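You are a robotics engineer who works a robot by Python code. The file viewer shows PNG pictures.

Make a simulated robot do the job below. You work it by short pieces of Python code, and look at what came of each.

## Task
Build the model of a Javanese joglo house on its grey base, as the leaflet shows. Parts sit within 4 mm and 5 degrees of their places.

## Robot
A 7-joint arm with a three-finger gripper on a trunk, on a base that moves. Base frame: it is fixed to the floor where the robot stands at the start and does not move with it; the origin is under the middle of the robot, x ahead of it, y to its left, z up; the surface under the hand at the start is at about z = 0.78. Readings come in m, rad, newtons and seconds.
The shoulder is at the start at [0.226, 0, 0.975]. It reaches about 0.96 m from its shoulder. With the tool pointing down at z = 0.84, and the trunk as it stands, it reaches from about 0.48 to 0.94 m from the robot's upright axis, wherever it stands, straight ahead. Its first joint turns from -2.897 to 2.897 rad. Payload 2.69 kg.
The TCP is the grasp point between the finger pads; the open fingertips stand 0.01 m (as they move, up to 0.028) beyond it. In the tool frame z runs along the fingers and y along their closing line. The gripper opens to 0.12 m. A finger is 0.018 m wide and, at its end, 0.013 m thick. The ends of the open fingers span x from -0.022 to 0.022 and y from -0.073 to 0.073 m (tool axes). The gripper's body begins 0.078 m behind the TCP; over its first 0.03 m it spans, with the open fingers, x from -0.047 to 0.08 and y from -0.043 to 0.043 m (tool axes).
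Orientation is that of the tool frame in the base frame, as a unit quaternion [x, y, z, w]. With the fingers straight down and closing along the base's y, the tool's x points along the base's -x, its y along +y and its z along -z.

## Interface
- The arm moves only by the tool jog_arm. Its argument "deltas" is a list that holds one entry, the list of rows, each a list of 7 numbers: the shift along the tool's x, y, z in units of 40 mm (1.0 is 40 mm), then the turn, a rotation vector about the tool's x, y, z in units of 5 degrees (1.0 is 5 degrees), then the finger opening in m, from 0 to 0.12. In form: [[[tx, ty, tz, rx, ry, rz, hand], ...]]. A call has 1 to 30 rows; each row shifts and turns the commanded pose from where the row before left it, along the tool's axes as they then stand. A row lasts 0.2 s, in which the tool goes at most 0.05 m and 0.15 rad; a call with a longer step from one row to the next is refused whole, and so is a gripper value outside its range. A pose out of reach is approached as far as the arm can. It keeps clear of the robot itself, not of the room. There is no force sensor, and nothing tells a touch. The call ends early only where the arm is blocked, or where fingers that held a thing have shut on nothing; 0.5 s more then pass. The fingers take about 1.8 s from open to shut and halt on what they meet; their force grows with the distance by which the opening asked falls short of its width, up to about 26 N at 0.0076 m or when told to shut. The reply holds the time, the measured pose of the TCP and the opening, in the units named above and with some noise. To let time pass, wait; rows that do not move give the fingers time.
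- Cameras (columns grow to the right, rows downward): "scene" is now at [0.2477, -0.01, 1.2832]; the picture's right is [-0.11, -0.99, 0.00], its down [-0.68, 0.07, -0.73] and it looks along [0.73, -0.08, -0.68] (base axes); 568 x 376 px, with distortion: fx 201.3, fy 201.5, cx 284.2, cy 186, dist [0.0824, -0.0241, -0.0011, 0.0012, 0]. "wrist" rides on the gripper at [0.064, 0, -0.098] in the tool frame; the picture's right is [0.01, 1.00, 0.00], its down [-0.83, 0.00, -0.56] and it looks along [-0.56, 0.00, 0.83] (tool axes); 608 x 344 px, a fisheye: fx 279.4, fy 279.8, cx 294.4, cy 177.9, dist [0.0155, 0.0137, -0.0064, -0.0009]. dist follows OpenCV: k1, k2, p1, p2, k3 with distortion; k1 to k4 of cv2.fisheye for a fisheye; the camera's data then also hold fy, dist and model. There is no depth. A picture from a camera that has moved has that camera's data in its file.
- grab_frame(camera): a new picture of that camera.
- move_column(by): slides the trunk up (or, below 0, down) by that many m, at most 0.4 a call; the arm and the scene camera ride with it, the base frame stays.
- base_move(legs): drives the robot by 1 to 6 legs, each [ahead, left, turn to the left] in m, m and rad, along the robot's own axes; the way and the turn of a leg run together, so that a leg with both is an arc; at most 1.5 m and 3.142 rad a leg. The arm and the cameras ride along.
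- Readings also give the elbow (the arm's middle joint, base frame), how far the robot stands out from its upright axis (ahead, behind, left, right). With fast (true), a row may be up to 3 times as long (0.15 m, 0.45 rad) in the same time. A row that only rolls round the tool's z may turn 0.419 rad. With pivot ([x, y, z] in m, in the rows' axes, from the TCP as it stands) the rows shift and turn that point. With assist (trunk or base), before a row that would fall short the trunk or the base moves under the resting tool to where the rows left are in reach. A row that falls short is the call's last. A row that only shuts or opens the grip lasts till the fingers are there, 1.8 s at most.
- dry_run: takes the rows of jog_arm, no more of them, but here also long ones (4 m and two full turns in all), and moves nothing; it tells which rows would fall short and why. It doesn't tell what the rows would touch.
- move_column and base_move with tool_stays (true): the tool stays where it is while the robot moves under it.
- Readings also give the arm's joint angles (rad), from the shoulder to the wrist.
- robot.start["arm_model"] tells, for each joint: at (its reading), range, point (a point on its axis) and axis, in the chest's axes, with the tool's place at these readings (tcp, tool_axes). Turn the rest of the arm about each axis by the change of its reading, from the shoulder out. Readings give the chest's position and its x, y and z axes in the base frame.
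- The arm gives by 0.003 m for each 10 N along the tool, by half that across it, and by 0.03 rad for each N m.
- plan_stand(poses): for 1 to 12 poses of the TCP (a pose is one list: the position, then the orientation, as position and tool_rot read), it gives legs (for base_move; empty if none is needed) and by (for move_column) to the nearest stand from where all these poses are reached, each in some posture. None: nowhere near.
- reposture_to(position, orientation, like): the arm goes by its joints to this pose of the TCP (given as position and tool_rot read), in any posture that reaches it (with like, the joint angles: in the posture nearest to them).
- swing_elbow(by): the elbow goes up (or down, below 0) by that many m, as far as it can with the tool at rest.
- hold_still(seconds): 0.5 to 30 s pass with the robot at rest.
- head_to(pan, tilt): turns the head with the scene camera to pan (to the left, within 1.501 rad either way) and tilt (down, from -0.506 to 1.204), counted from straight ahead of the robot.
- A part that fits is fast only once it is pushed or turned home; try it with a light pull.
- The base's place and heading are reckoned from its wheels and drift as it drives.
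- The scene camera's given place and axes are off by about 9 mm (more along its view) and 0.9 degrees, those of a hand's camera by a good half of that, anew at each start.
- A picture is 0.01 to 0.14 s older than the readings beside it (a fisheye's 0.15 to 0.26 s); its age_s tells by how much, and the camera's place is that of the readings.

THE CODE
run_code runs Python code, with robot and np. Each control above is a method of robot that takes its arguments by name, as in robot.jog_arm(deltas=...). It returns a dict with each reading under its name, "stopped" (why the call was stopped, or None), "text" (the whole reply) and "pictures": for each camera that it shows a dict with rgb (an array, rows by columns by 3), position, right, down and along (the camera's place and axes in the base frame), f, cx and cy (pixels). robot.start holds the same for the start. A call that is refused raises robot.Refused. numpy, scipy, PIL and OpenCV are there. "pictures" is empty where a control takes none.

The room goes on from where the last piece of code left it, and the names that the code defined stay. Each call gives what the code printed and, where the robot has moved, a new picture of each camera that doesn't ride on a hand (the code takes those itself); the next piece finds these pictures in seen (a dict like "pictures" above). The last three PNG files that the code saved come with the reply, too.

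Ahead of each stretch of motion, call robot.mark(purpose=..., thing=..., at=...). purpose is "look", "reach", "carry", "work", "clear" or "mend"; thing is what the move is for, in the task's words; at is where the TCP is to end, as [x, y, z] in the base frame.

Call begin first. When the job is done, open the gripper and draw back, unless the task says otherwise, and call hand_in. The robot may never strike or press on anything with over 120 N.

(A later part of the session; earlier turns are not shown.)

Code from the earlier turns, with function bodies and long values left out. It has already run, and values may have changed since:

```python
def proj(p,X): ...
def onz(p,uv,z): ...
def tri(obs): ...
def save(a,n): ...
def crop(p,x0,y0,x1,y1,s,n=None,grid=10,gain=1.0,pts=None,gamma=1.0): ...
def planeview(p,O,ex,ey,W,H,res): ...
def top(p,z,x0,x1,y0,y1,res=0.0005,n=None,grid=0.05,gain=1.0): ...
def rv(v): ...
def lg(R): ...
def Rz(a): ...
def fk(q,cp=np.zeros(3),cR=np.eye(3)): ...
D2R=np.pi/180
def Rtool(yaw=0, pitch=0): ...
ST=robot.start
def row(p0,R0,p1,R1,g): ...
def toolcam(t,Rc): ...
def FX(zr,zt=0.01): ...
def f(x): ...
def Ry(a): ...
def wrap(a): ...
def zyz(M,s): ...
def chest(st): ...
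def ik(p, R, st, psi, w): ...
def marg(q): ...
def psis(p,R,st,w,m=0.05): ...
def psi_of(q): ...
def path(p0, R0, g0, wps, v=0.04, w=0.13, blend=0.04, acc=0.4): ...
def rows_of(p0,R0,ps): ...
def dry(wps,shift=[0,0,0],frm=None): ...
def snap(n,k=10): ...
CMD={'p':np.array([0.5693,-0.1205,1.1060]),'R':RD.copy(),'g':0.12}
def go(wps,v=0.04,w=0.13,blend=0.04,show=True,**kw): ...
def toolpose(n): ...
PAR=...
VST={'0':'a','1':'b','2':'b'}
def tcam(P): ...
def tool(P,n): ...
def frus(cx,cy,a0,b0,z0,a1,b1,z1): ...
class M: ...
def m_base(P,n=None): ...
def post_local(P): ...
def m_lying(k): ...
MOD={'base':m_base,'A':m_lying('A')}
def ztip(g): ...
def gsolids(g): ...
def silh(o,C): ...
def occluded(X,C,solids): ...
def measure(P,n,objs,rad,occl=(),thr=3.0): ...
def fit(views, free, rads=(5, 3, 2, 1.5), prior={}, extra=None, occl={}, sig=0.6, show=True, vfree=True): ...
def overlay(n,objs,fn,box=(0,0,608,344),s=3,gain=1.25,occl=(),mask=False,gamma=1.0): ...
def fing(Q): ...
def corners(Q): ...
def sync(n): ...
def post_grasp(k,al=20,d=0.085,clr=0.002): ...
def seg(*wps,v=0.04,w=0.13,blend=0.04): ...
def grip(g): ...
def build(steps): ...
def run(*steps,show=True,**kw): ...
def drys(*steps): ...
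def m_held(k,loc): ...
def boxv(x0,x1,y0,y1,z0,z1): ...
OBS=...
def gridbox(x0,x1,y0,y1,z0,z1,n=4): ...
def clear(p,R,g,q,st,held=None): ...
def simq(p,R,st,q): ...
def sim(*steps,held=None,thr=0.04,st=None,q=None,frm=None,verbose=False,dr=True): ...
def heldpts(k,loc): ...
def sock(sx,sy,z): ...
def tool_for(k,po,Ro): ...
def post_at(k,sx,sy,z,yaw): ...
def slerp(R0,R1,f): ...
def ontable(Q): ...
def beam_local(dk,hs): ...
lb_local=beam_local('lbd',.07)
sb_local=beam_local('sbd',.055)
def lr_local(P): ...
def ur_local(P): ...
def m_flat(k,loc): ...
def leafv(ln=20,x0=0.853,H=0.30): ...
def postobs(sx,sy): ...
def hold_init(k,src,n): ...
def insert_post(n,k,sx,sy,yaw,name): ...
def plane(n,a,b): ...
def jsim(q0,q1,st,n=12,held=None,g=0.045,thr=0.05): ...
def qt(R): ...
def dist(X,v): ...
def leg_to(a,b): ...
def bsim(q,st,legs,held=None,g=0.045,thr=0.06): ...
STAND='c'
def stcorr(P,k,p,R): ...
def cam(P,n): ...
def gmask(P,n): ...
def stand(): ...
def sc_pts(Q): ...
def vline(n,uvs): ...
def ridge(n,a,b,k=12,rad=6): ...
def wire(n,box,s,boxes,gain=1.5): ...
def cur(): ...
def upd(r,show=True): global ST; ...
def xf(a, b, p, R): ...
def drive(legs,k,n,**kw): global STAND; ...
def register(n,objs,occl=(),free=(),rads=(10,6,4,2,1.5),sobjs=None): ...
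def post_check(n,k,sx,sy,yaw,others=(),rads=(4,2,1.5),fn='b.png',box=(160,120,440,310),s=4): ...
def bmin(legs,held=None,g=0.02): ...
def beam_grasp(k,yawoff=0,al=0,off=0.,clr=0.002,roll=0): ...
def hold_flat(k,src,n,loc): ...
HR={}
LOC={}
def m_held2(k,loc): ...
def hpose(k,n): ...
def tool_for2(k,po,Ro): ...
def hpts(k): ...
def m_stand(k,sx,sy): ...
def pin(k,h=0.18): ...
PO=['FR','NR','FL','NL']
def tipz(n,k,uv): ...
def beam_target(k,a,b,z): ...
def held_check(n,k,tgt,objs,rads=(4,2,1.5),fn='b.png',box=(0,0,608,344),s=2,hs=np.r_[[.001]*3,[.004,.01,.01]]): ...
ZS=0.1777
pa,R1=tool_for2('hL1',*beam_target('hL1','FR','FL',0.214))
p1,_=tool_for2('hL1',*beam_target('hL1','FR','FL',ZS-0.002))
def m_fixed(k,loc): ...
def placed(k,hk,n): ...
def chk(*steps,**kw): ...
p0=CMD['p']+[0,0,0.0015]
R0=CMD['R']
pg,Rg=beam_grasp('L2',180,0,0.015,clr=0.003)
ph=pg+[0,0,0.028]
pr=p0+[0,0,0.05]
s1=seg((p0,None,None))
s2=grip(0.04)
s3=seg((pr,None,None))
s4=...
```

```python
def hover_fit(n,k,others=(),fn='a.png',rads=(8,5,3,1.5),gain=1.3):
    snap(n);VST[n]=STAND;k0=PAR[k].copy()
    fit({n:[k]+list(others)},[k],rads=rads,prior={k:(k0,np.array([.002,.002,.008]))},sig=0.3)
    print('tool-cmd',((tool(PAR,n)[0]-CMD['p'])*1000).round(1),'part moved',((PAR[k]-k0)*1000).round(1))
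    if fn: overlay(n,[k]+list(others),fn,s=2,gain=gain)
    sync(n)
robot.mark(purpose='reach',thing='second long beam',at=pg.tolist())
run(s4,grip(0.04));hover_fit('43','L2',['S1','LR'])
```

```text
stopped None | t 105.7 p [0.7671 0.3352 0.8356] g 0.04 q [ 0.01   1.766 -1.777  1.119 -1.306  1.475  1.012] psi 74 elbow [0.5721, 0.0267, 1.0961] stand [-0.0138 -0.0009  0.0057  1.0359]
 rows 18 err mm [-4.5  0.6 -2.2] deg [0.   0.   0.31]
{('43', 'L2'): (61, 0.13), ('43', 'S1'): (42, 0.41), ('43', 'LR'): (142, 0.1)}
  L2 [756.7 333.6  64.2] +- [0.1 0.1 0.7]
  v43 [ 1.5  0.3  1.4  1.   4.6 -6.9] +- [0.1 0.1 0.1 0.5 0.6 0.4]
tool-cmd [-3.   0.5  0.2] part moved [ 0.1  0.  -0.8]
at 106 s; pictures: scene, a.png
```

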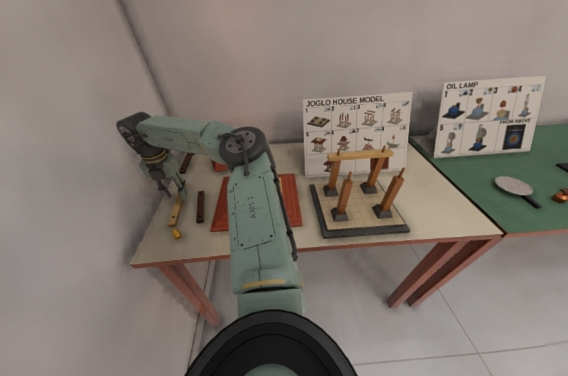

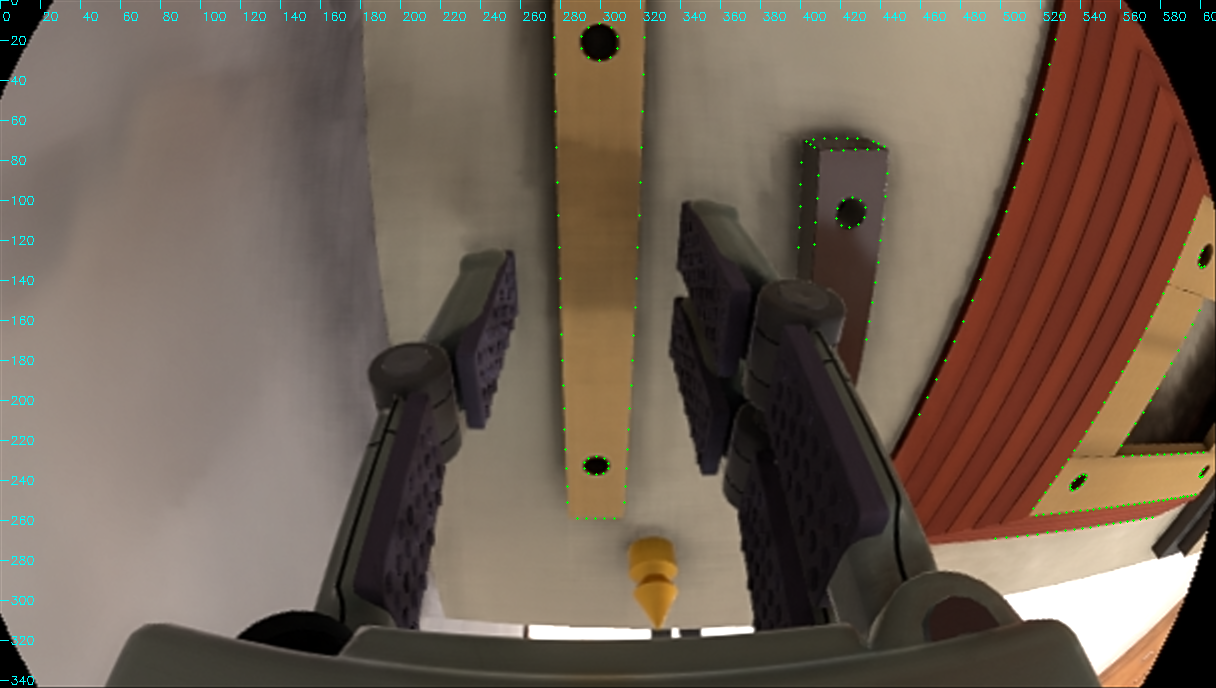

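```python
pg,Rg=beam_grasp('L2',180,0,0.015,clr=0.003)
run(seg((pg,Rg,None),v=0.018),grip(0.0));assert 0.02<ST['gripper_width']<0.0235
snap('44');VST['44']=STAND
fit({'44':['L2']},['L2'],rads=(5,3,1.5),prior={'L2':(PAR['L2'].copy(),np.array([.001,.001,.008]))},sig=0.3)
hold_flat('hL2','L2','44',lb_local);sync('44');H=hpts('hL2');del OBS['L2'];R0=CMD['R']
p1,R1=tool_for2('hL2',*beam_target('hL2','NR','NL',0.220))
s1=seg((CMD['p']+[0,0,0.05],None,None),([0.66,0.0,1.04],slerp(R0,R1,0.7),None),(p1+[0,0.12,0.03],R1,None),(p1+[0,0,0.022],R1,None),(p1,R1,None),v=0.045,blend=0.08)
chk(s1,held=H)
robot.mark(purpose='carry',thing='second long beam onto the near posts',at=(p1-[0,0,.042]).tolist())
run(s1,grip(0.0))
held_check('45','hL2',beam_target('hL2','NR','NL',ZS),['base','BF']+PO,rads=(8,5,3,1.5))
```

```text
stopped None | t 107.5 p [0.7704 0.335  0.8096] g 0.0219 q [ 0.007  1.728 -1.798  1.112 -1.328  1.438  1.009] psi 74 elbow [0.5743, 0.0305, 1.0823] stand [-0.0138 -0.0009  0.0057  1.0359]
 rows 4 err mm [-1.3  0.4 -0.2] deg [0.11 0.   0.36]
{('44', 'L2'): (52, 0.17)}
  L2 [755.8 333.6  67.8] +- [0.8 0.8 2.8]
  v44 [ 1.3  0.  -1.  -0.2  4.5 -0.5] +- [0.8 0.8 0.2 3.  1.9 2.8]
rows 19 end q [ 1.43  1.81 -1.2   1.62 -1.3   1.92 -1.28] psi 94 margin (np.float64(0.06), 14)
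   ('fing', 'table') [(1, 21)]
   ('held', 'table') [(1, 18)]
   ('fore', 'lwall') [(1, 33), (2, 39)]
   ('fing', 'S1') [(1, 39)]
   ('held', 'fin') [(1, 36), (2, 31), (3, 26)]
   ('held', 'NL') [(13, 31), (14, 29), (15, 31), (16, 30), (17, 28), (18, 20), (19, 4)]
   ('fing', 'NL') [(16, 34), (17, 31), (18, 31), (19, 23)]
   ('held', 'NR') [(17, 28), (18, 20), (19, 4)]
(19, 'every row is in reach')
stopped None | t 111.7 p [ 0.6241 -0.2748  1.028 ] g 0.0219 q [ 1.466  1.876 -1.253  1.634 -1.237  1.848 -1.3  ] psi 89 elbow [0.2839, -0.334, 1.1508] stand [-0.0137 -0.0009  0.0058  1.0353]
 rows 20 err mm [-2.3 -0.3 -1.1] deg [ 0.14 -0.51 -0.  ]
{('45', 'base'): (193, 0.09), ('45', 'BF'): (54, 0.14), ('45', 'FR'): (7, 0.07), ('45', 'FL'): (34, 0.14), ('45', 'hL2'): (52, 0.17)}
  hL2 [-15.8  -0.1  30.2  -0.6  -0.4   0.3] +- [0.1 0.1 0.2 3.9 2.3 0.5]
  v45 [ 1.   0.4  1.5  0.4  1.3 -0.2] +- [0.1 0.1 0.1 0.4 0.4 0.5]
part-target mm [-1.1  0.2 43.7] deg [ 0.1  -0.44 -0.02]
at 112 s; pictures: scene, b.png
```

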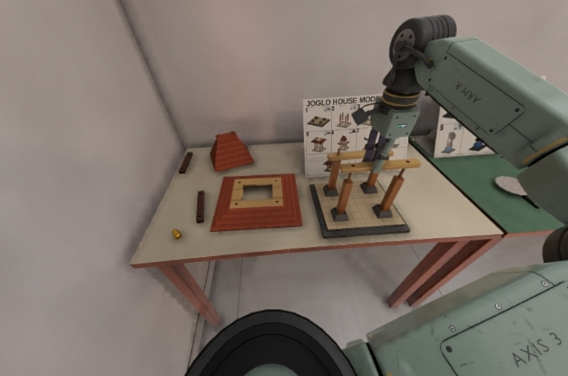

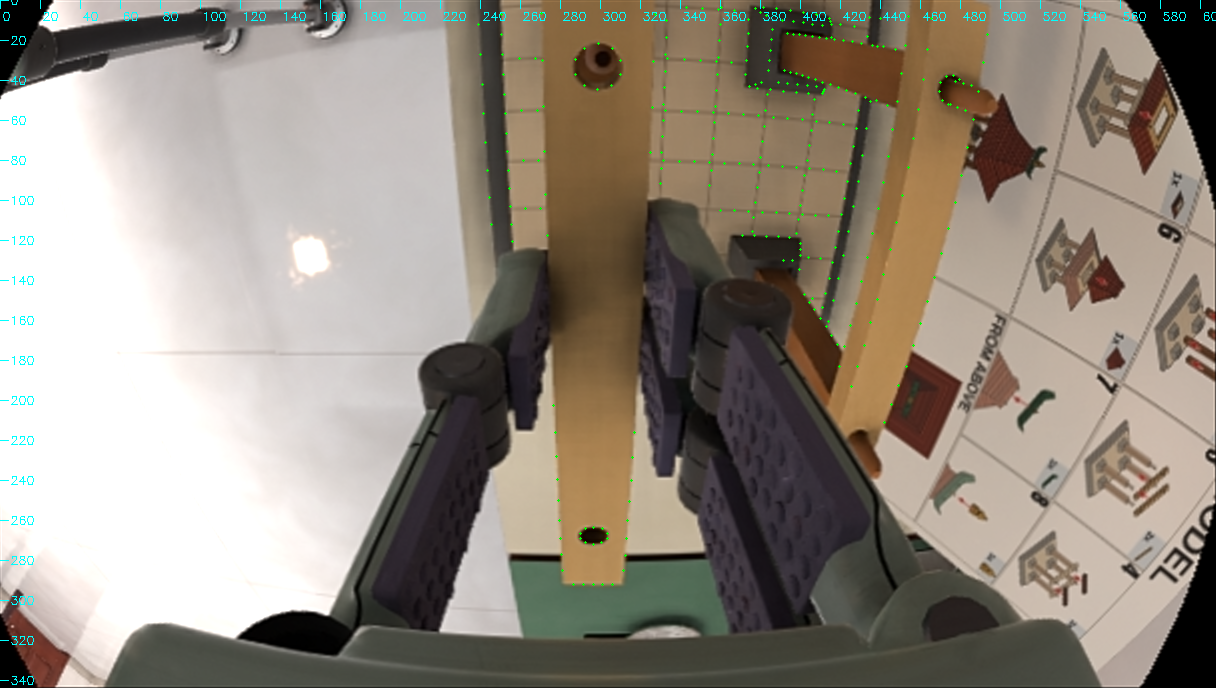

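```python
sync('45');pa,R1=tool_for2('hL2',*beam_target('hL2','NR','NL',0.214));p1,_=tool_for2('hL2',*beam_target('hL2','NR','NL',ZS-0.002))
run(seg((pa,R1,None),(p1,R1,None),v=0.008,blend=0.003))
held_check('46','hL2',beam_target('hL2','NR','NL',ZS),['base','BF']+PO,rads=(6,3,1.5))
```

```text
stopped None | t 113.5 p [ 0.6251 -0.2745  0.9862] g 0.0219 q [ 1.475  1.82  -1.306  1.689 -1.285  1.796 -1.285] psi 89 elbow [0.2793, -0.342, 1.1288] stand [-0.0143 -0.0006  0.0057  1.0356]
 rows 8 err mm [-1.3  0.1  1.6] deg [ 0.19 -0.14  0.06]
{('46', 'base'): (194, 0.09), ('46', 'BF'): (52, 0.15), ('46', 'FR'): (11, 0.07), ('46', 'NR'): (6, 0.31), ('46', 'FL'): (34, 0.12), ('46', 'NL'): (6, 0.12), ('46', 'hL2'): (46, 0.16)}
  hL2 [-15.4  -0.1  30.3  -0.9  -2.4  -0.4] +- [0.1 0.1 0.2 3.9 2.6 0.5]
  v46 [ 1.6  0.6  0.2 -0.2  2.  -2.4] +- [0.  0.1 0.1 0.3 0.2 0.4]
part-target mm [0.4 0.9 0.5] deg [ 0.05 -0.05 -0.05]
at 114 s; pictures: scene, b.png
```

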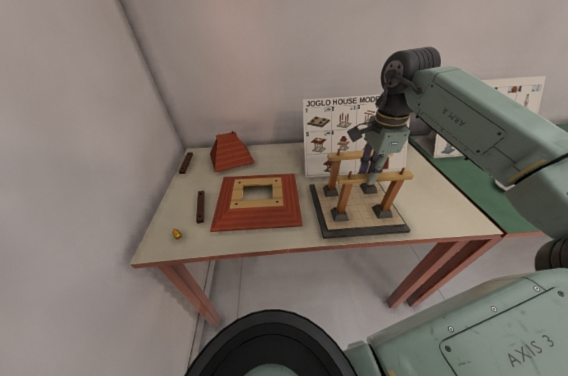

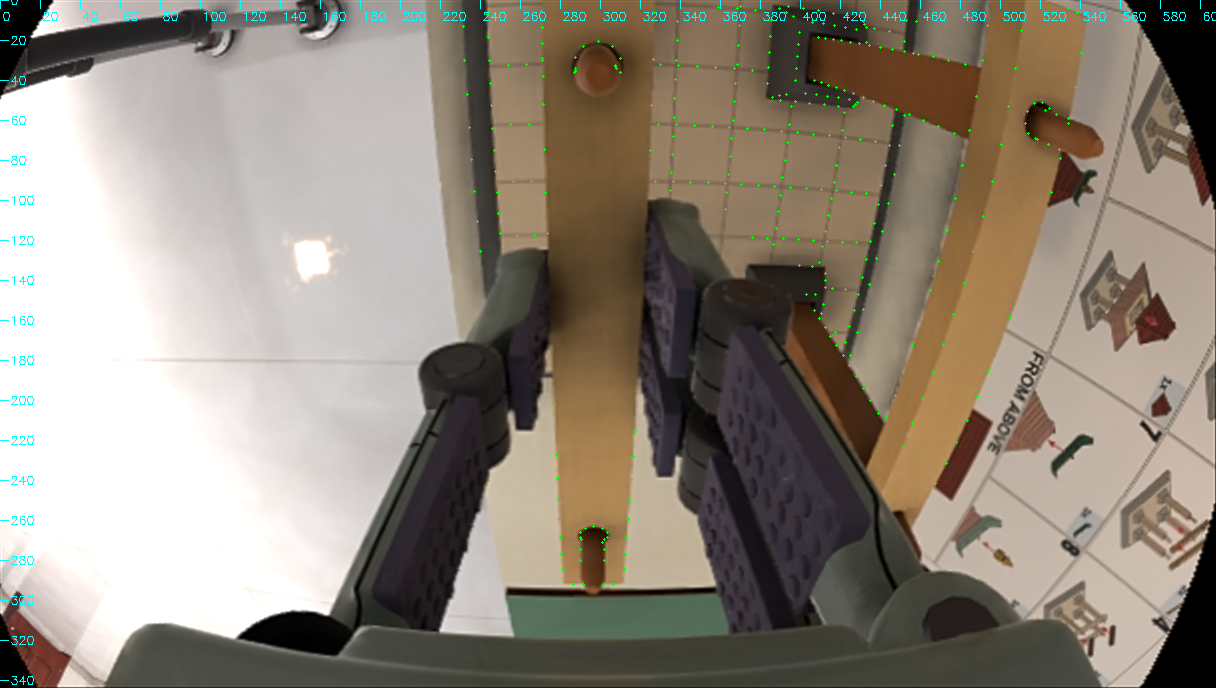

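```python
placed('BN','hL2','46')
p0=CMD['p']+[0,0,0.0015];R0=CMD['R'];pg,Rg=beam_grasp('S1',180,0,0.0,clr=0.003);ph=pg+[0,0,0.028]
pr=p0+[0,0,0.05]
s1=seg((p0,None,None));s2=grip(0.04);s3=seg((pr,None,None))
s4=seg((pr+[0,0.03,0.018],None,None),([0.65,-0.12,1.05],slerp(R0,Rg,0.25),None),(ph+[0,-0.02,0.04],Rg,None),(ph+[0,0,0.012],Rg,None),(ph,Rg,None),v=0.047,blend=0.07)
chk(s1,s2,s3,s4)
robot.mark(purpose='clear',thing='second long beam',at=pr.tolist())
run(s1,s2,s3);snap('47');VST['47']=STAND
robot.mark(purpose='reach',thing='first short beam',at=pg.tolist())
run(s4,grip(0.04));hover_fit('48','S1',['LR'])
fit({'47':['base','BN','BF']+PO},['BN'],rads=(4,2,1.5),sig=0.3,prior={'BN':(PAR['BN'].copy(),np.r_[[.002]*3,.01,.002,.01])})
```

```text
rows 19 end q [ 0.26  1.91 -1.86  1.47 -1.2   1.33  0.94] psi 65 margin (np.float64(0.09), 11)
   ('fing', 'NL') [(1, 21), (2, 24), (3, 24), (4, 27), (5, 25), (6, 31), (7, 34)]
   ('fing', 'BN') [(1, -2), (2, 9), (3, 26), (4, 38)]
   ('fing', 'S1') [(18, 35), (19, 20)]
   ('fing', 'table') [(19, 32)]
   ('fing', 'lroof') [(19, 32)]
(20, 'every row is in reach')
stopped None | t 115.3 p [ 0.6253 -0.2747  1.0346] g 0.0398 q [ 1.454  1.887 -1.251  1.614 -1.234  1.862 -1.304] psi 89 elbow [0.2877, -0.3326, 1.1566] stand [-0.0138 -0.0009  0.0057  1.0353]
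 rows 5 err mm [-1.1 -0.1 -1.5] deg [-0.38 -0.07 -0.02]
stopped None | t 118.7 p [0.7325 0.2516 0.8346] g 0.0398 q [ 0.286  1.792 -1.721  1.482 -1.337  1.447  0.988] psi 75 elbow [0.5656, -0.0696, 1.1076] stand [-0.0138 -0.0009  0.0057  1.0354]
 rows 16 err mm [-2.4 -1.4 -3.2] deg [-0.23 -0.02 -0.  ]
{('48', 'S1'): (63, 0.26), ('48', 'LR'): (162, 0.1)}
  S1 [734.8 253.2 180.5] +- [0.1 0.1 0.9]
  v48 [ 2.8 -0.3  2.1 -1.3  5.7 -3.7] +- [0.1 0.1 0.1 0.4 0.7 0.6]
tool-cmd [ 0.5 -1.4 -0.3] part moved [-0.1  0.2 -0.2]
{('47', 'base'): (224, 0.12), ('47', 'BN'): (59, 0.18), ('47', 'BF'): (46, 0.12), ('47', 'NR'): (6, 0.28), ('47', 'FL'): (34, 0.13), ('47', 'NL'): (4, 0.27)}
  BN [ 626.4 -289.5  957.7    9.6   -0.     1.7] +- [0.1 0.1 0.4 3.9 2.  0.8]
  v47 [ 0.9  0.4 -3.   1.2 -2.1  0.5] +- [0.1 0.1 0.1 0.4 0.3 0.4]
at 119 s; pictures: scene, a.png
```

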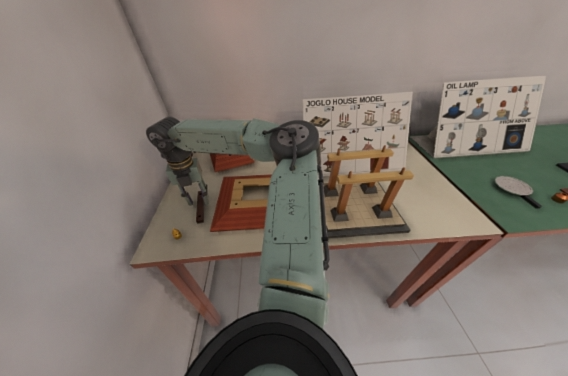

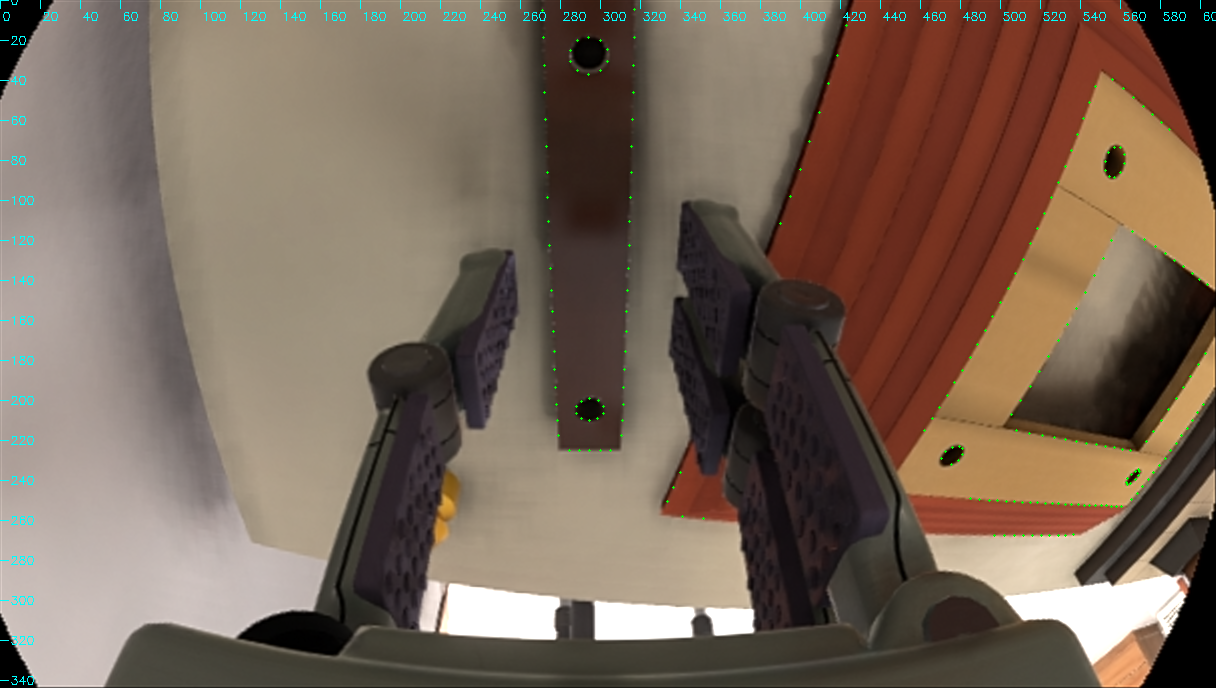

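```python
pg,Rg=beam_grasp('S1',180,0,0.0,clr=0.003)
run(seg((pg,Rg,None),v=0.018),grip(0.0));assert 0.02<ST['gripper_width']<0.0235
snap('49');VST['49']=STAND
fit({'49':['S1']},['S1'],rads=(5,3,1.5),prior={'S1':(PAR['S1'].copy(),np.array([.001,.001,.008]))},sig=0.3)
hold_flat('hS1','S1','49',sb_local);sync('49');H=hpts('hS1');del OBS['S1'];R0=CMD['R']
p1,R1=tool_for2('hS1',*beam_target('hS1','NR','FR',0.220))
s1=seg((CMD['p']+[0,0,0.05],None,None),([0.70,-0.06,1.05],R1,None),(p1+[0,0.08,0.028],R1,None),(p1+[0,0,0.022],R1,None),(p1,R1,None),v=0.045,blend=0.08)
chk(s1,held=H)
robot.mark(purpose='carry',thing='first short beam onto the right-hand pins',at=(p1-[0,0,.028]).tolist())
run(s1,grip(0.0))
held_check('50','hS1',beam_target('hS1','NR','FR',ZS+.014),['base','BF','BN']+PO,rads=(8,5,3,1.5),s=2.5)
```

```text
stopped None | t 120.8 p [0.7309 0.2534 0.8078] g 0.022 q [ 0.281  1.758 -1.752  1.487 -1.368  1.408  0.995] psi 75 elbow [0.5681, -0.0683, 1.0916] stand [-0.014  -0.0009  0.0057  1.0355]
 rows 4 err mm [-3.8  0.2 -2. ] deg [ 0.01 -0.11  0.12]
{('49', 'S1'): (41, 0.32)}
  S1 [733.9 253.5 181.8] +- [0.8 0.8 2.9]
  v49 [ 1.2 -0.4 -1.   0.1 -1.  -0.2] +- [0.8 0.8 0.2 3.  2.4 2.8]
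rows 19 end q [ 1.31  1.92 -1.42  1.21 -1.29  1.82 -0.04] psi 85 margin (np.float64(0.11), 10)
   ('fing', 'table') [(1, 19)]
   ('held', 'table') [(1, 18)]
   ('fing', 'lroof') [(1, 32)]
   ('held', 'lroof') [(1, 32)]
   ('fing', 'FL') [(14, 36)]
   ('held', 'FL') [(14, 30), (15, 31)]
   ('held', 'NL') [(14, 30), (15, 31)]
   ('fing', 'FR') [(17, 38), (18, 32), (19, 24)]
   ('held', 'FR') [(17, 29), (18, 20), (19, 4)]
   ('fing', 'NR') [(17, 36), (18, 30), (19, 22)]
   ('held', 'NR') [(17, 29), (18, 20), (19, 4)]
   ('fing', 'BF') [(19, 37)]
   ('held', 'BF') [(19, 28)]
   ('fing', 'BN') [(19, 36)]
   ('held', 'BN') [(19, 28)]
(19, 'every row is in reach')
stopped None | t 125.2 p [ 0.683  -0.3613  1.0248] g 0.022 q [ 1.306  1.885 -1.377  1.208 -1.335  1.85  -0.044] psi 88 elbow [0.3339, -0.3191, 1.1532] stand [-0.0139 -0.0009  0.0057  1.0356]
 rows 20 err mm [ 3.3 -0.7 -3. ] deg [ 0.01 -0.28  0.35]
{('50', 'base'): (210, 0.14), ('50', 'BF'): (75, 0.18), ('50', 'BN'): (42, 0.61), ('50', 'FL'): (6, 0.22), ('50', 'NL'): (48, 0.2), ('50', 'hS1'): (50, 0.2)}
  hS1 [-0.3 -0.1 30.2  0.3 -1.3  0.5] +- [0.1 0.1 0.2 3.9 3.  0.6]
  v50 [ 1.   1.   0.6 -1.3  1.9  1. ] +- [0.  0.1 0.1 0.5 0.3 0.3]
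part-target mm [ 2.  -0.1 25.6] deg [-0.05 -0.05  0.37]
at 125 s; pictures: scene, b.png
```

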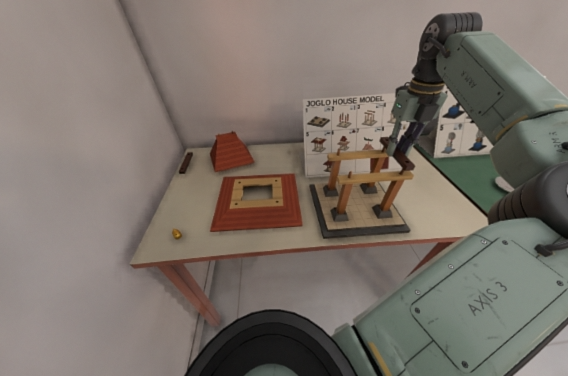

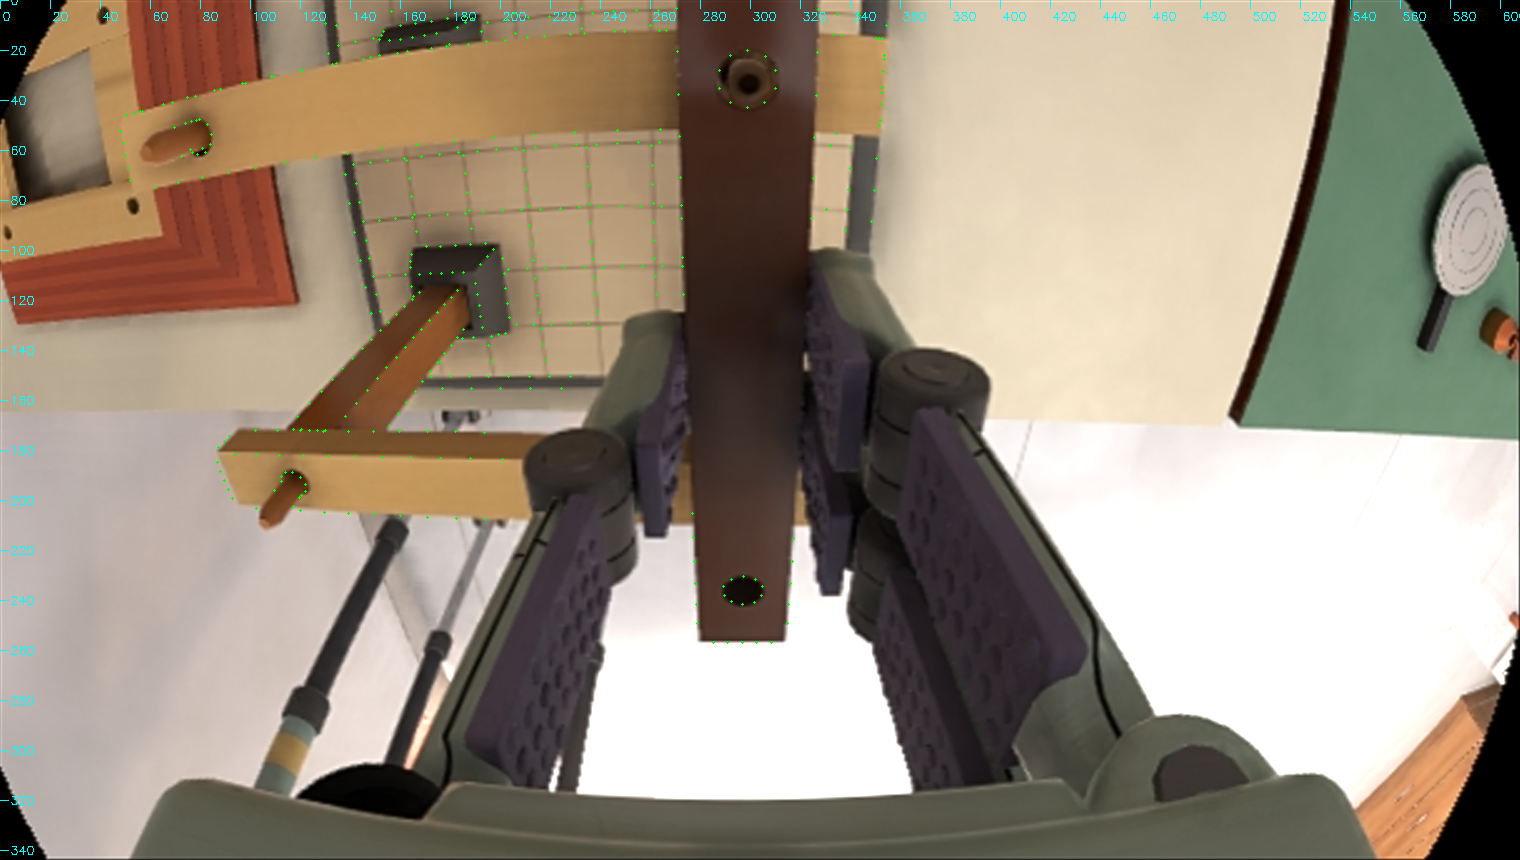

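```python
PAR['BN'][2]=PAR['tz'][0]+ZS;PAR['BN'][3]=0
sync('50');pa,R1=tool_for2('hS1',*beam_target('hS1','NR','FR',0.214));p1,_=tool_for2('hS1',*beam_target('hS1','NR','FR',ZS+.014-0.002))
run(seg((pa,R1,None),(p1,R1,None),v=0.007,blend=0.002))
held_check('51','hS1',beam_target('hS1','NR','FR',ZS+.014),['base','BF','BN']+PO,rads=(6,3,1.5))
fit({n:['base','BN','BF']+PO for n in['50','51']},['BN','BF'],rads=(3,1.5),sig=0.3,prior={k:(PAR[k].copy(),np.r_[[.002]*3,.01,.002,.01]) for k in['BN','BF']},occl={'50':['hS1'],'51':['hS1']})
```

```text
stopped None | t 126.5 p [ 0.6794 -0.3604  1.    ] g 0.022 q [ 1.328  1.852 -1.395  1.265 -1.349  1.813 -0.012] psi 88 elbow [0.3313, -0.3241, 1.1366] stand [-0.014  -0.0007  0.0057  1.0358]
 rows 6 err mm [-1.7  0.1  1.3] deg [-0.09 -0.09 -0.25]
{('51', 'base'): (195, 0.1), ('51', 'BF'): (54, 0.28), ('51', 'BN'): (46, 0.23), ('51', 'FL'): (6, 0.38), ('51', 'NL'): (45, 0.31), ('51', 'hS1'): (46, 0.18)}
  hS1 [-0.1 -0.2 30.2  0.2 -0.8  0.4] +- [0.1 0.1 0.2 3.9 3.  0.7]
  v51 [1.5 0.4 0.7 0.1 0.5 1.8] +- [0.  0.1 0.1 0.4 0.3 0.3]
part-target mm [-0.2  0.4  0.7] deg [-0.06 -0.06 -0.14]
{('50', 'base'): (206, 0.12), ('50', 'BN'): (44, 0.12), ('50', 'BF'): (75, 0.14), ('50', 'FL'): (6, 0.22), ('50', 'NL'): (45, 0.15), ('51', 'base'): (195, 0.1), ('51', 'BN'): (46, 0.08), ('51', 'BF'): (54, 0.14), ('51', 'FL'): (6, 0.3), ('51', 'NL'): (45, 0.19)}
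  BN [ 625.9 -289.7  955.9    1.     0.4    2.2] +- [0.4 0.4 0.4 3.5 1.8 2.9]
  BF [ 735.2 -289.8  956.5    1.2   -0.9    4.1] +- [0.1 0.1 0.2 2.6 1.8 0.6]
  v50 [ 1.2  0.6 -0.5  1.4  3.   1.6] +- [0.1 0.1 0.1 0.7 0.4 0.5]
  v51 [ 1.5 -0.2  0.3  3.1  0.9  1.6] +- [0.1 0.1 0.1 0.7 0.4 0.5]
at 127 s; pictures: scene, b.png
```

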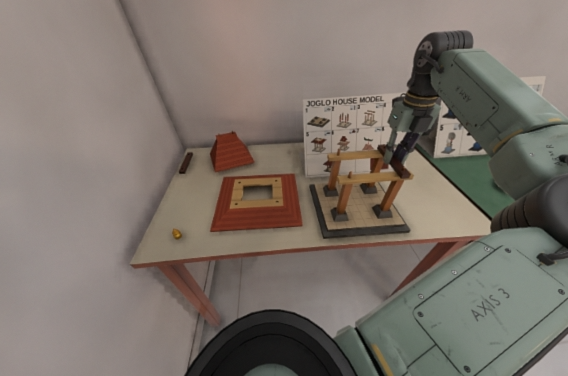

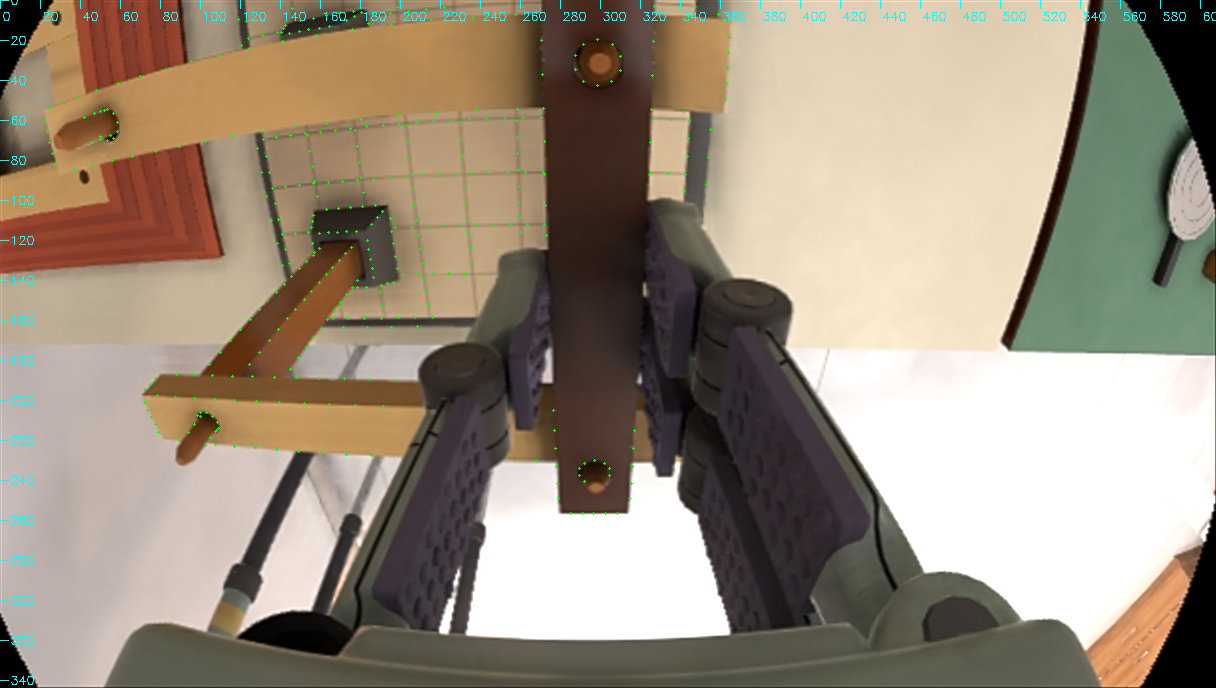

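```python
placed('SR','hS1','51');st=stand();z=st[3]
T={'S2':([1.008,.347,.81],Rtool(180,0)),'S2h':([1.008,.347,.85],Rtool(180,0)),'SLh':([.681,-.22,1.05],Rtool(180,0)),'LR':([.753,.047,.827],Rtool(180,0)),'LRup':([.753,.047,1.06],Rtool(180,0)),'LRh':([.681,-.29,1.06],Rtool(180,0)),
'UR':([1.021,.172,.92],Rtool(198,0)),'URh':([.681,-.29,1.155],Rtool(180,0)),'URt':([1.021,.172,.92],Rtool(198,-15)),'URth':([.681,-.29,1.16],Rtool(180,-15))}
for S in [[.19,0,0,z],[.16,.05,0,z],[.1,-.05,0,z]]:
    print(S)
    for nm,(p,R) in T.items():
        ps=psis(p,R,S,1,0.02);print('  ',nm,ps,ik(p,R,S,np.mean(ps[-1]) if ps else 90,1))
```

```text
[0.19, 0, 0, np.float64(1.0358)]
   S2 [[-160, -35], [35, 160]] [-0.1121  1.5301 -1.4456  0.844  -1.6846  1.6371  0.9499]
   S2h [[-145, -35], [35, 145]] [-0.1153  1.6369 -1.5417  0.8289 -1.5417  1.6369  0.9461]
   SLh [[-95, -70], [70, 95]] [ 1.8834  1.9695 -1.0566  2.0809 -0.9613  1.7783  0.3692]
   LR [[-110, -60], [60, 110]] [ 1.0448  1.6812 -1.5317  2.3561 -1.4651  1.5204  1.3108]
   LRup [[-95, -75], [75, 95]] [ 1.0351  1.9488 -1.0189  2.0723 -0.9568  1.8234  1.2259]
   LRh [[-95, -75], [75, 95]] [ 1.9093  1.9562 -1.112   1.9205 -1.0346  1.8305  0.174 ]
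   UR [[-115, -45], [45, 115]] [ 0.3178  1.8235 -1.6114  1.1674 -1.3224  1.6329  0.5381]
   URh [[-85, -80], [80, 85]] [ 1.8835  2.1129 -1.0327  1.6968 -0.914   1.9505  0.097 ]
   URt [[-130, -55], [55, 130]] [ 0.4738  1.6843 -1.4071  1.4841 -1.6407  1.5434  0.7017]
   URth [[80, 105]] [ 1.9996  1.9929 -0.8903  1.8139 -0.9576  1.7872  0.1166]
[0.16, 0.05, 0, np.float64(1.0358)]
   S2 [[-160, -35], [35, 160]] [-0.0407  1.5317 -1.4451  0.8172 -1.6855  1.6355  0.8517]
   S2h [[-150, -35], [35, 150]] [-0.0451  1.62   -1.5026  0.8015 -1.5829  1.654   0.8477]
   SLh [[-95, -70], [70, 95]] [ 1.8259  1.9767 -1.1558  1.9187 -1.0365  1.7861  0.2385]
   LR [[-110, -60], [60, 110]] [ 1.1487  1.6804 -1.5416  2.2715 -1.4682  1.5225  1.1219]
   LRup [[-95, -75], [75, 95]] [ 1.1341  1.9528 -1.0674  1.9975 -0.9976  1.8268  1.0386]
   LRh [[-95, -75], [75, 95]] [ 1.822   1.9615 -1.2028  1.7354 -1.1082  1.8397  0.0507]
   UR [[-115, -40], [40, 115]] [ 0.3469  1.8386 -1.666   1.0594 -1.2912  1.6204  0.3924]
   URh [[-85, -85], [85, 85]] [ 1.7634  2.092  -1.1244  1.5097 -1.0259  1.9868 -0.015 ]
   URt [[-130, -55], [55, 135]] [ 0.5229  1.6589 -1.3829  1.3999 -1.6562  1.5497  0.5641]
   URth [[-80, -80], [80, 105]] [ 1.905   2.0015 -0.9912  1.6432 -1.0351  1.7939  0.0039]
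[0.1, -0.05, 0, np.float64(1.0358)]
   S2 [] None
   S2h [] None
   SLh [[-95, -70], [70, 95]] [ 1.5435  1.9761 -1.1449  1.9384 -1.0284  1.785   0.5435]
   LR [[-115, -55], [55, 115]] [ 0.7972  1.6769 -1.5648  2.0359 -1.4732  1.5286  1.2369]
   LRup [[-95, -75], [75, 95]] [ 0.7664  1.9606 -1.1837  1.7778 -1.0929  1.8376  1.154 ]
   LRh [[-95, -75], [75, 95]] [ 1.6041  1.9598 -1.1694  1.8084 -1.0813  1.836   0.351 ]
   UR [] None
   URh [[-85, -85], [85, 85]] [ 1.551   2.0896 -1.0829  1.5844 -0.9919  1.9827  0.2896]
   URt [[-160, -30], [30, 160]] [ 0.1488  1.681  -1.4195  0.9134 -1.6903  1.5222  0.4504]
   URth [[-85, -80], [80, 105]] [ 1.6828  1.9964 -0.9344  1.7443 -1.0642  1.8038  0.322 ]
at 127 s; pictures: none, as the robot has not moved
```

```python
SG2=[0.165,0.045,0,st[3]];legs=[leg_to(st,SG2)]
p0=CMD['p']+[0,0,0.0015];R0=CMD['R'];pg,Rg=beam_grasp('S2',180,0,0.0,clr=0.003);pg=pg+[0,-0.023,0];ph=pg+[0,0,0.028]
pm,Rm=xf(SG2,st,ph+[-0.01,-0.012,0.05],Rg)
pr=p0+[0,0,0.04]
s1=seg((p0,None,None));s2=grip(0.04);s3=seg((pr,None,None))
s4=seg((pr+[0,0.03,0.015],None,None),([0.72,-0.12,1.05],Rm,0.06),(pm,Rm,0.08),v=0.047,blend=0.07)
q=chk(s1,s2,s3,s4);p,R,st2=bsim(q,st,legs,g=0.08)
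sim(seg((ph,Rg,None),(pg,Rg,None)),st=st2,q=q,frm=(p,R,0.08))
```

```text
rows 21 end q [ 0.01  1.76 -1.67  0.9  -1.36  1.61  0.89] psi 80 margin (np.float64(0.12), 6)
   ('fing', 'FR') [(1, 22), (2, 25), (3, 26), (4, 30), (5, 34), (6, 37)]
   ('fing', 'NR') [(1, 23), (2, 25), (3, 26), (4, 30), (5, 34)]
   ('fing', 'BF') [(1, 20), (2, 23), (3, 37)]
   ('fing', 'BN') [(1, 22), (2, 24), (3, 38)]
   ('fing', 'SR') [(1, -2), (2, 9), (3, 20), (4, 29), (5, 35)]
   ('fing', 'FL') [(7, 39), (8, 33), (9, 29)]
(22, 'every row is in reach')
base end [0.165 0.045 0.    1.036] tcp [0.9982 0.3365 0.8878]
   ('fing', 'lwall') [(2, 58), (3, 53), (4, 49), (5, 45), (6, 41), (7, 37), (8, 33), (9, 29), (10, 25)]
   ('fore', 'lwall') [(3, 59), (4, 55), (5, 51), (6, 47), (7, 43), (8, 39), (9, 34), (10, 30)]
   ('fing', 'uroof') [(5, 53), (6, 50), (7, 49), (8, 47), (9, 45), (10, 44)]
   ('body', 'lwall') [(6, 58), (7, 54), (8, 50), (9, 45), (10, 41)]
   ('wrist', 'lwall') [(6, 57), (7, 53), (8, 49), (9, 44), (10, 40)]
rows 4 end q [-0.05  1.65 -1.72  0.83 -1.41  1.52  0.87] psi 80 margin (np.float64(0.41), 1)
   ('body', 'lwall') [(1, 38), (2, 32), (3, 29), (4, 29)]
   ('fing', 'lwall') [(1, 22), (2, 16), (3, 13), (4, 13)]
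   ('fore', 'lwall') [(1, 27), (2, 21), (3, 18), (4, 18)]
   ('wrist', 'lwall') [(1, 37), (2, 31), (3, 28), (4, 28)]
   ('fing', 'uroof') [(2, 36), (3, 28), (4, 25)]
   ('fing', 'S2') [(2, 33), (3, 9), (4, 6)]
   ('fing', 'table') [(3, 22), (4, 8)]
at 127 s; pictures: scene
```

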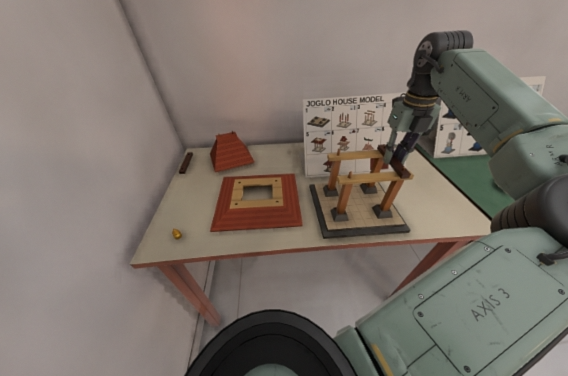

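```python
pm,Rm=xf(SG2,st,[0.975,0.322,0.915],Rg)
s4=seg((pr+[0,0.03,0.018],None,None),([0.72,-0.12,1.055],Rm,0.05),(pm,Rm,0.06),v=0.047,blend=0.07)
assert 'every' in drys(s1,s2,s3,s4)[1]
robot.mark(purpose='clear',thing='first short beam',at=pr.tolist())
run(s1,s2,s3);snap('52');VST['52']=STAND
robot.mark(purpose='reach',thing='second short beam',at=pg.tolist())
run(s4);assert bmin(legs,g=0.06)>0.035
drive(legs,'h','53');register('53',['S2','LR','UR','base'],rads=(10,6,4,2,1.5))
overlay('53',['S2','LR','UR','base'],'a.png',s=2,gain=1.4);print(CMD['p'],stand())
```

```text
stopped None | t 128.3 p [ 0.6775 -0.3613  1.0403] g 0.0402 q [ 1.3    1.906 -1.368  1.187 -1.319  1.869 -0.044] psi 88 elbow [0.3377, -0.3173, 1.1593] stand [-0.0138 -0.0008  0.0057  1.0356]
 rows 5 err mm [-3.5 -0.8  0.1] deg [ 0.14 -0.09 -0.14]
stopped None | t 132.2 p [0.7931 0.2814 0.9151] g 0.0588 q [ 0.094  1.836 -1.67   1.061 -1.288  1.618  0.962] psi 77 elbow [0.568, -0.0018, 1.1234] stand [-0.0138 -0.0009  0.0057  1.0356]
 rows 17 err mm [-1.3  0.5  0.1] deg [-0.    0.23 -0.01]
[(('fore', 'lwall'), 45), (('fing', 'lwall'), 49), (('wrist', 'lwall'), 55), (('fing', 'uroof'), 55)]
stopped None | t 134.0 p [0.9751 0.3184 0.9165] g 0.0588 q [ 0.096  1.838 -1.669  1.061 -1.288  1.616  0.962] psi 77 elbow [0.7456, 0.0343, 1.1235] stand [ 0.1627  0.0447 -0.0039  1.0339]
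{('53', 'S2'): (58, 0.17), ('53', 'LR'): (94, 0.21), ('53', 'UR'): (73, 0.23), ('53', 'base'): (223, 0.19)}
  sth [ 2.  10.  18.5] +- [2.1 1.5 2.9]
  v53 [0.  0.  0.9 2.  0.9 0. ] +- [1.2 1.2 0.1 0.4 0.5 2.9]
[0.9761 0.32   0.9174] [np.float64(0.16402856450394612), np.float64(0.04653528131864086), np.float64(-0.003968074209618732), np.float64(1.0339)]
at 134 s; pictures: scene, a.png
```

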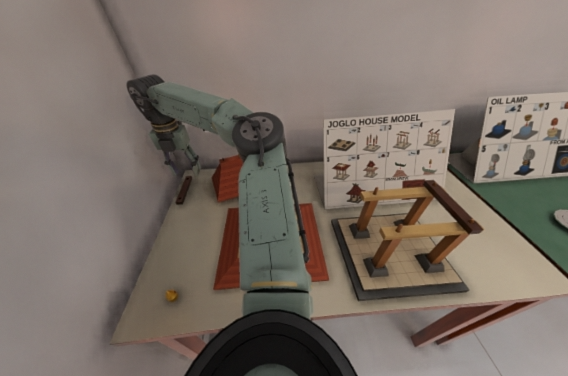

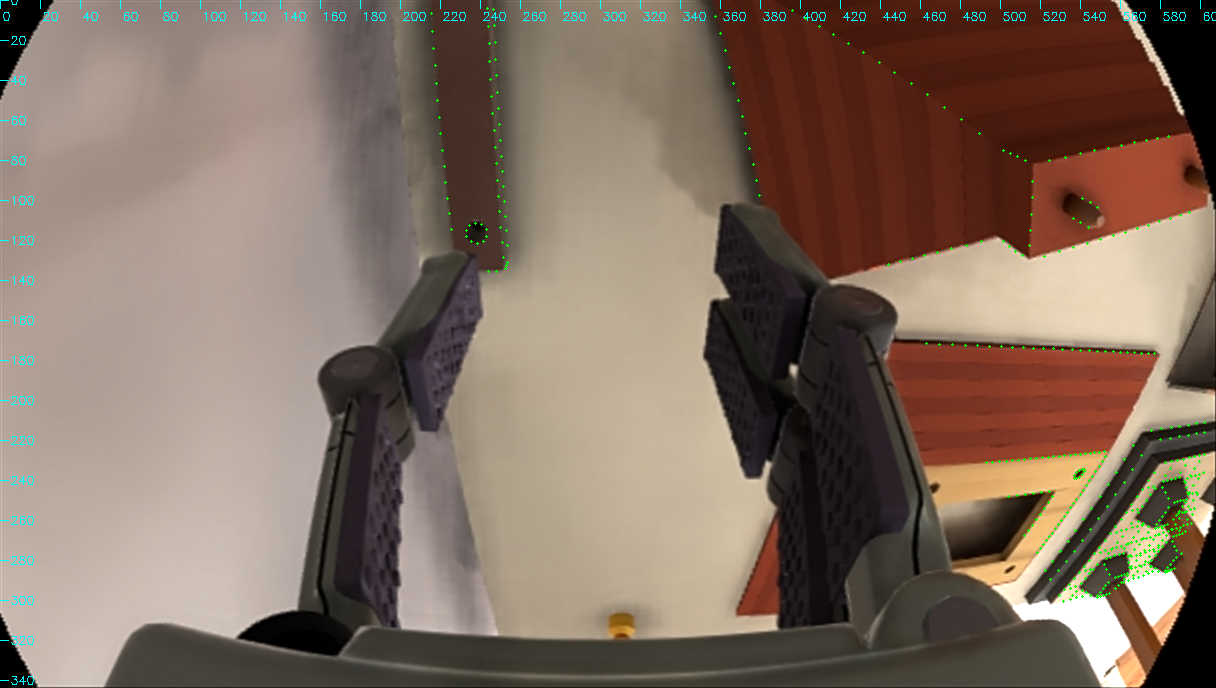

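```python
ph=pg+[0,0,0.022]
s5=seg((ph+[0,-0.002,0.02],Rg,0.08),(ph,Rg,None),v=0.03);chk(s5)
run(s5,grip(0.08));hover_fit('54','S2',['UR'],gain=1.6)
p,R=tool(PAR,'54');print('beam in tool',R.T@(np.r_[PAR['S2'][:2],PAR['tz']]-p))
```

```text
rows 5 end q [-0.06  1.7  -1.75  0.82 -1.35  1.53  0.85] psi 77 margin (np.float64(0.34), 1)
   ('fing', 'lwall') [(2, 35), (3, 22), (4, 14), (5, 13)]
   ('fore', 'lwall') [(2, 36), (3, 26), (4, 20), (5, 18)]
   ('body', 'lwall') [(3, 36), (4, 31), (5, 29)]
   ('wrist', 'lwall') [(3, 35), (4, 30), (5, 28)]
   ('fing', 'uroof') [(3, 40), (4, 34), (5, 31)]
   ('fing', 'S2') [(4, 28), (5, 17)]
   ('fing', 'table') [(5, 30)]
(5, 'every row is in reach')
stopped None | t 135.5 p [1.0089 0.3488 0.8304] g 0.0797 q [-0.054  1.696 -1.744  0.824 -1.36   1.531  0.855] psi 78 elbow [0.7518, 0.089, 1.0728] stand [ 0.1643  0.0466 -0.004   1.0339]
 rows 6 err mm [ 0.9  0.2 -1.4] deg [0.   0.   0.09]
{('54', 'S2'): (87, 0.17), ('54', 'UR'): (22, 0.13)}
  S2 [1006.4  371.1   -0.7] +- [0.3 0.1 2. ]
  v54 [-0.7 -1.3  0.3  8.7  2.2  0.5] +- [0.3 0.1 0.1 1.6 1.9 1.9]
tool-cmd [-0.2 -1.3 -1.2] part moved [-1.7 -0.5 -1.7]
beam in tool [-0.0013 -0.0234  0.052 ]
at 135 s; pictures: scene, a.png
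```

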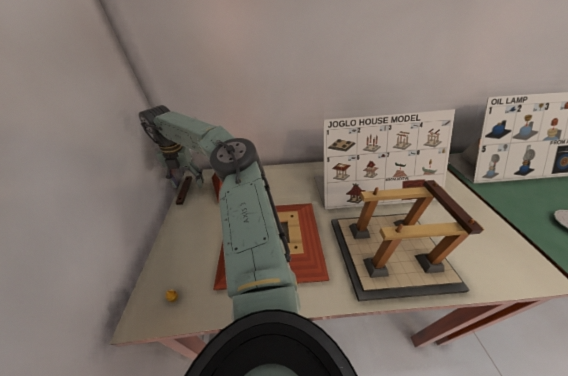

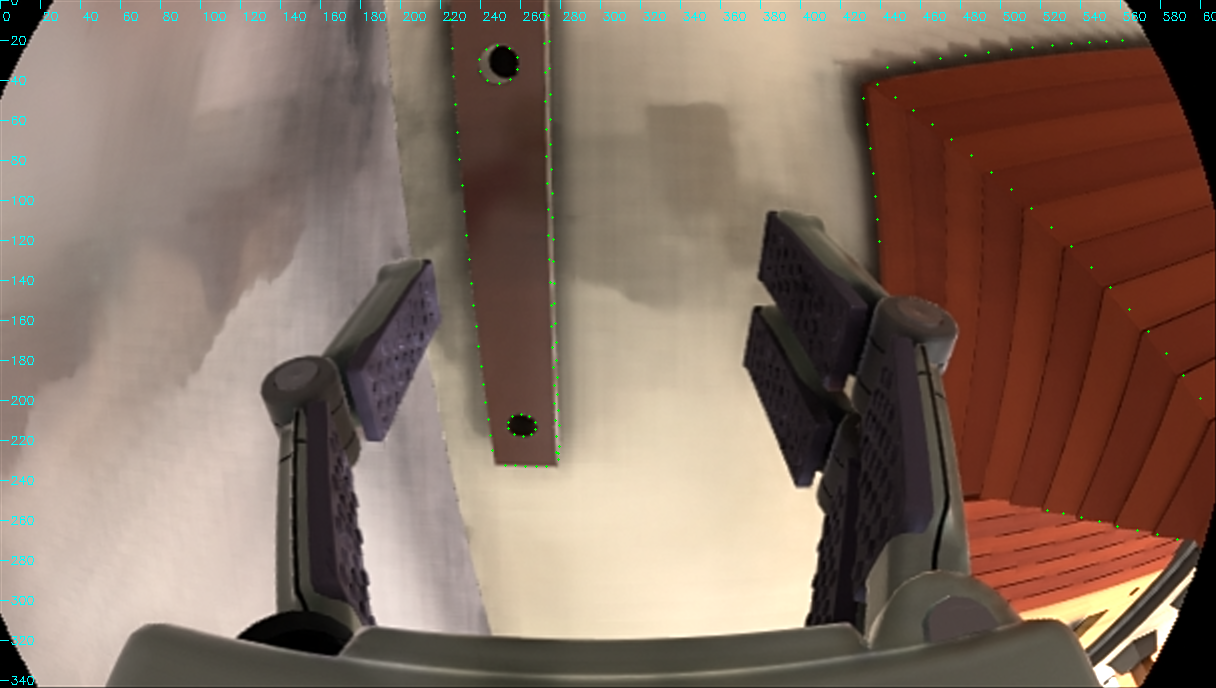

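```python
pg,Rg=beam_grasp('S2',180,0,0.0,clr=0.003);pg=pg+[0,-0.023,0]
run(seg((pg,Rg,None),v=0.016),grip(0.0));print(ST['gripper_width'])
snap('55');VST['55']=STAND;PAR['S2'][1]-=0.023
fit({'55':['S2']},['S2'],rads=(8,5,3,1.5),prior={'S2':(PAR['S2'].copy(),np.array([.002,.002,.008]))},sig=0.3)
hold_flat('hS2','S2','55',sb_local);sync('55');H=hpts('hS2');del OBS['S2'];R0=CMD['R'];print(PAR['hS2'])
overlay('55',['hS2'],'a.png',s=2,gain=1.5)
p1,R1=tool_for2('hS2',*beam_target('hS2','NL','FL',0.221))
s1=seg((CMD['p']+[0,0,0.05],None,None),([0.90,0.27,0.97],R1,None),([0.76,0.02,1.055],R1,None),(p1+[0.01,0.05,0.026],R1,None),(p1+[0,0,0.02],R1,None),(p1,R1,None),v=0.045,blend=0.08)
chk(s1,held=H,thr=0.06)
```

```text
stopped None | t 137.7 p [1.0065 0.3475 0.8101] g 0.0223 q [-0.052  1.674 -1.761  0.843 -1.377  1.503  0.88 ] psi 78 elbow [0.7529, 0.0856, 1.0622] stand [ 0.1644  0.0466 -0.004   1.0339]
 rows 4 err mm [ 0.1 -0.5  0.3] deg [-0.46 -0.35 -0.27]
0.0223
{('55', 'S2'): (50, 0.16)}
  S2 [1006.4  348.    -6.5] +- [1.  1.  2.9]
  v55 [-0.   0.   0.5 -0.1  1.1  0.8] +- [1.  1.  0.2 3.  2.3 2.8]
[-0.0002 -0.0003  0.0319  0.      0.      0.    ]
rows 20 end q [ 1.77  1.81 -1.08  1.97 -1.15  1.9   0.34] psi 94 margin (np.float64(0.07), 15)
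   ('fing', 'table') [(1, 22), (2, 54)]
   ('held', 'table') [(1, 18), (2, 50)]
   ('body', 'lwall') [(1, 29), (2, 32), (3, 49)]
   ('fing', 'lwall') [(1, 38), (2, 41), (3, 59)]
   ('fore', 'lwall') [(1, 17), (2, 20), (3, 37), (4, 57)]
   ('wrist', 'lwall') [(1, 27), (2, 30), (3, 47)]
   ('fing', 'uroof') [(1, 56)]
   ('held', 'uroof') [(1, 57), (5, 60), (6, 53)]
   ('fing', 'FL') [(17, 54), (18, 37), (19, 34), (20, 24)]
   ('held', 'FL') [(17, 60), (18, 30), (19, 21), (20, 5)]
   ('held', 'NL') [(17, 60), (18, 30), (19, 21), (20, 5)]
   ('fing', 'NL') [(18, 44), (19, 34), (20, 25)]
   ('fing', 'BF') [(18, 59), (19, 54), (20, 40)]
   ('held', 'BF') [(18, 53), (19, 45), (20, 29)]
   ('held', 'BN') [(18, 53), (19, 45), (20, 29)]
   ('fing', 'BN') [(19, 54), (20, 40)]
(20, 'every row is in reach')
at 138 s; pictures: scene, a.png
```

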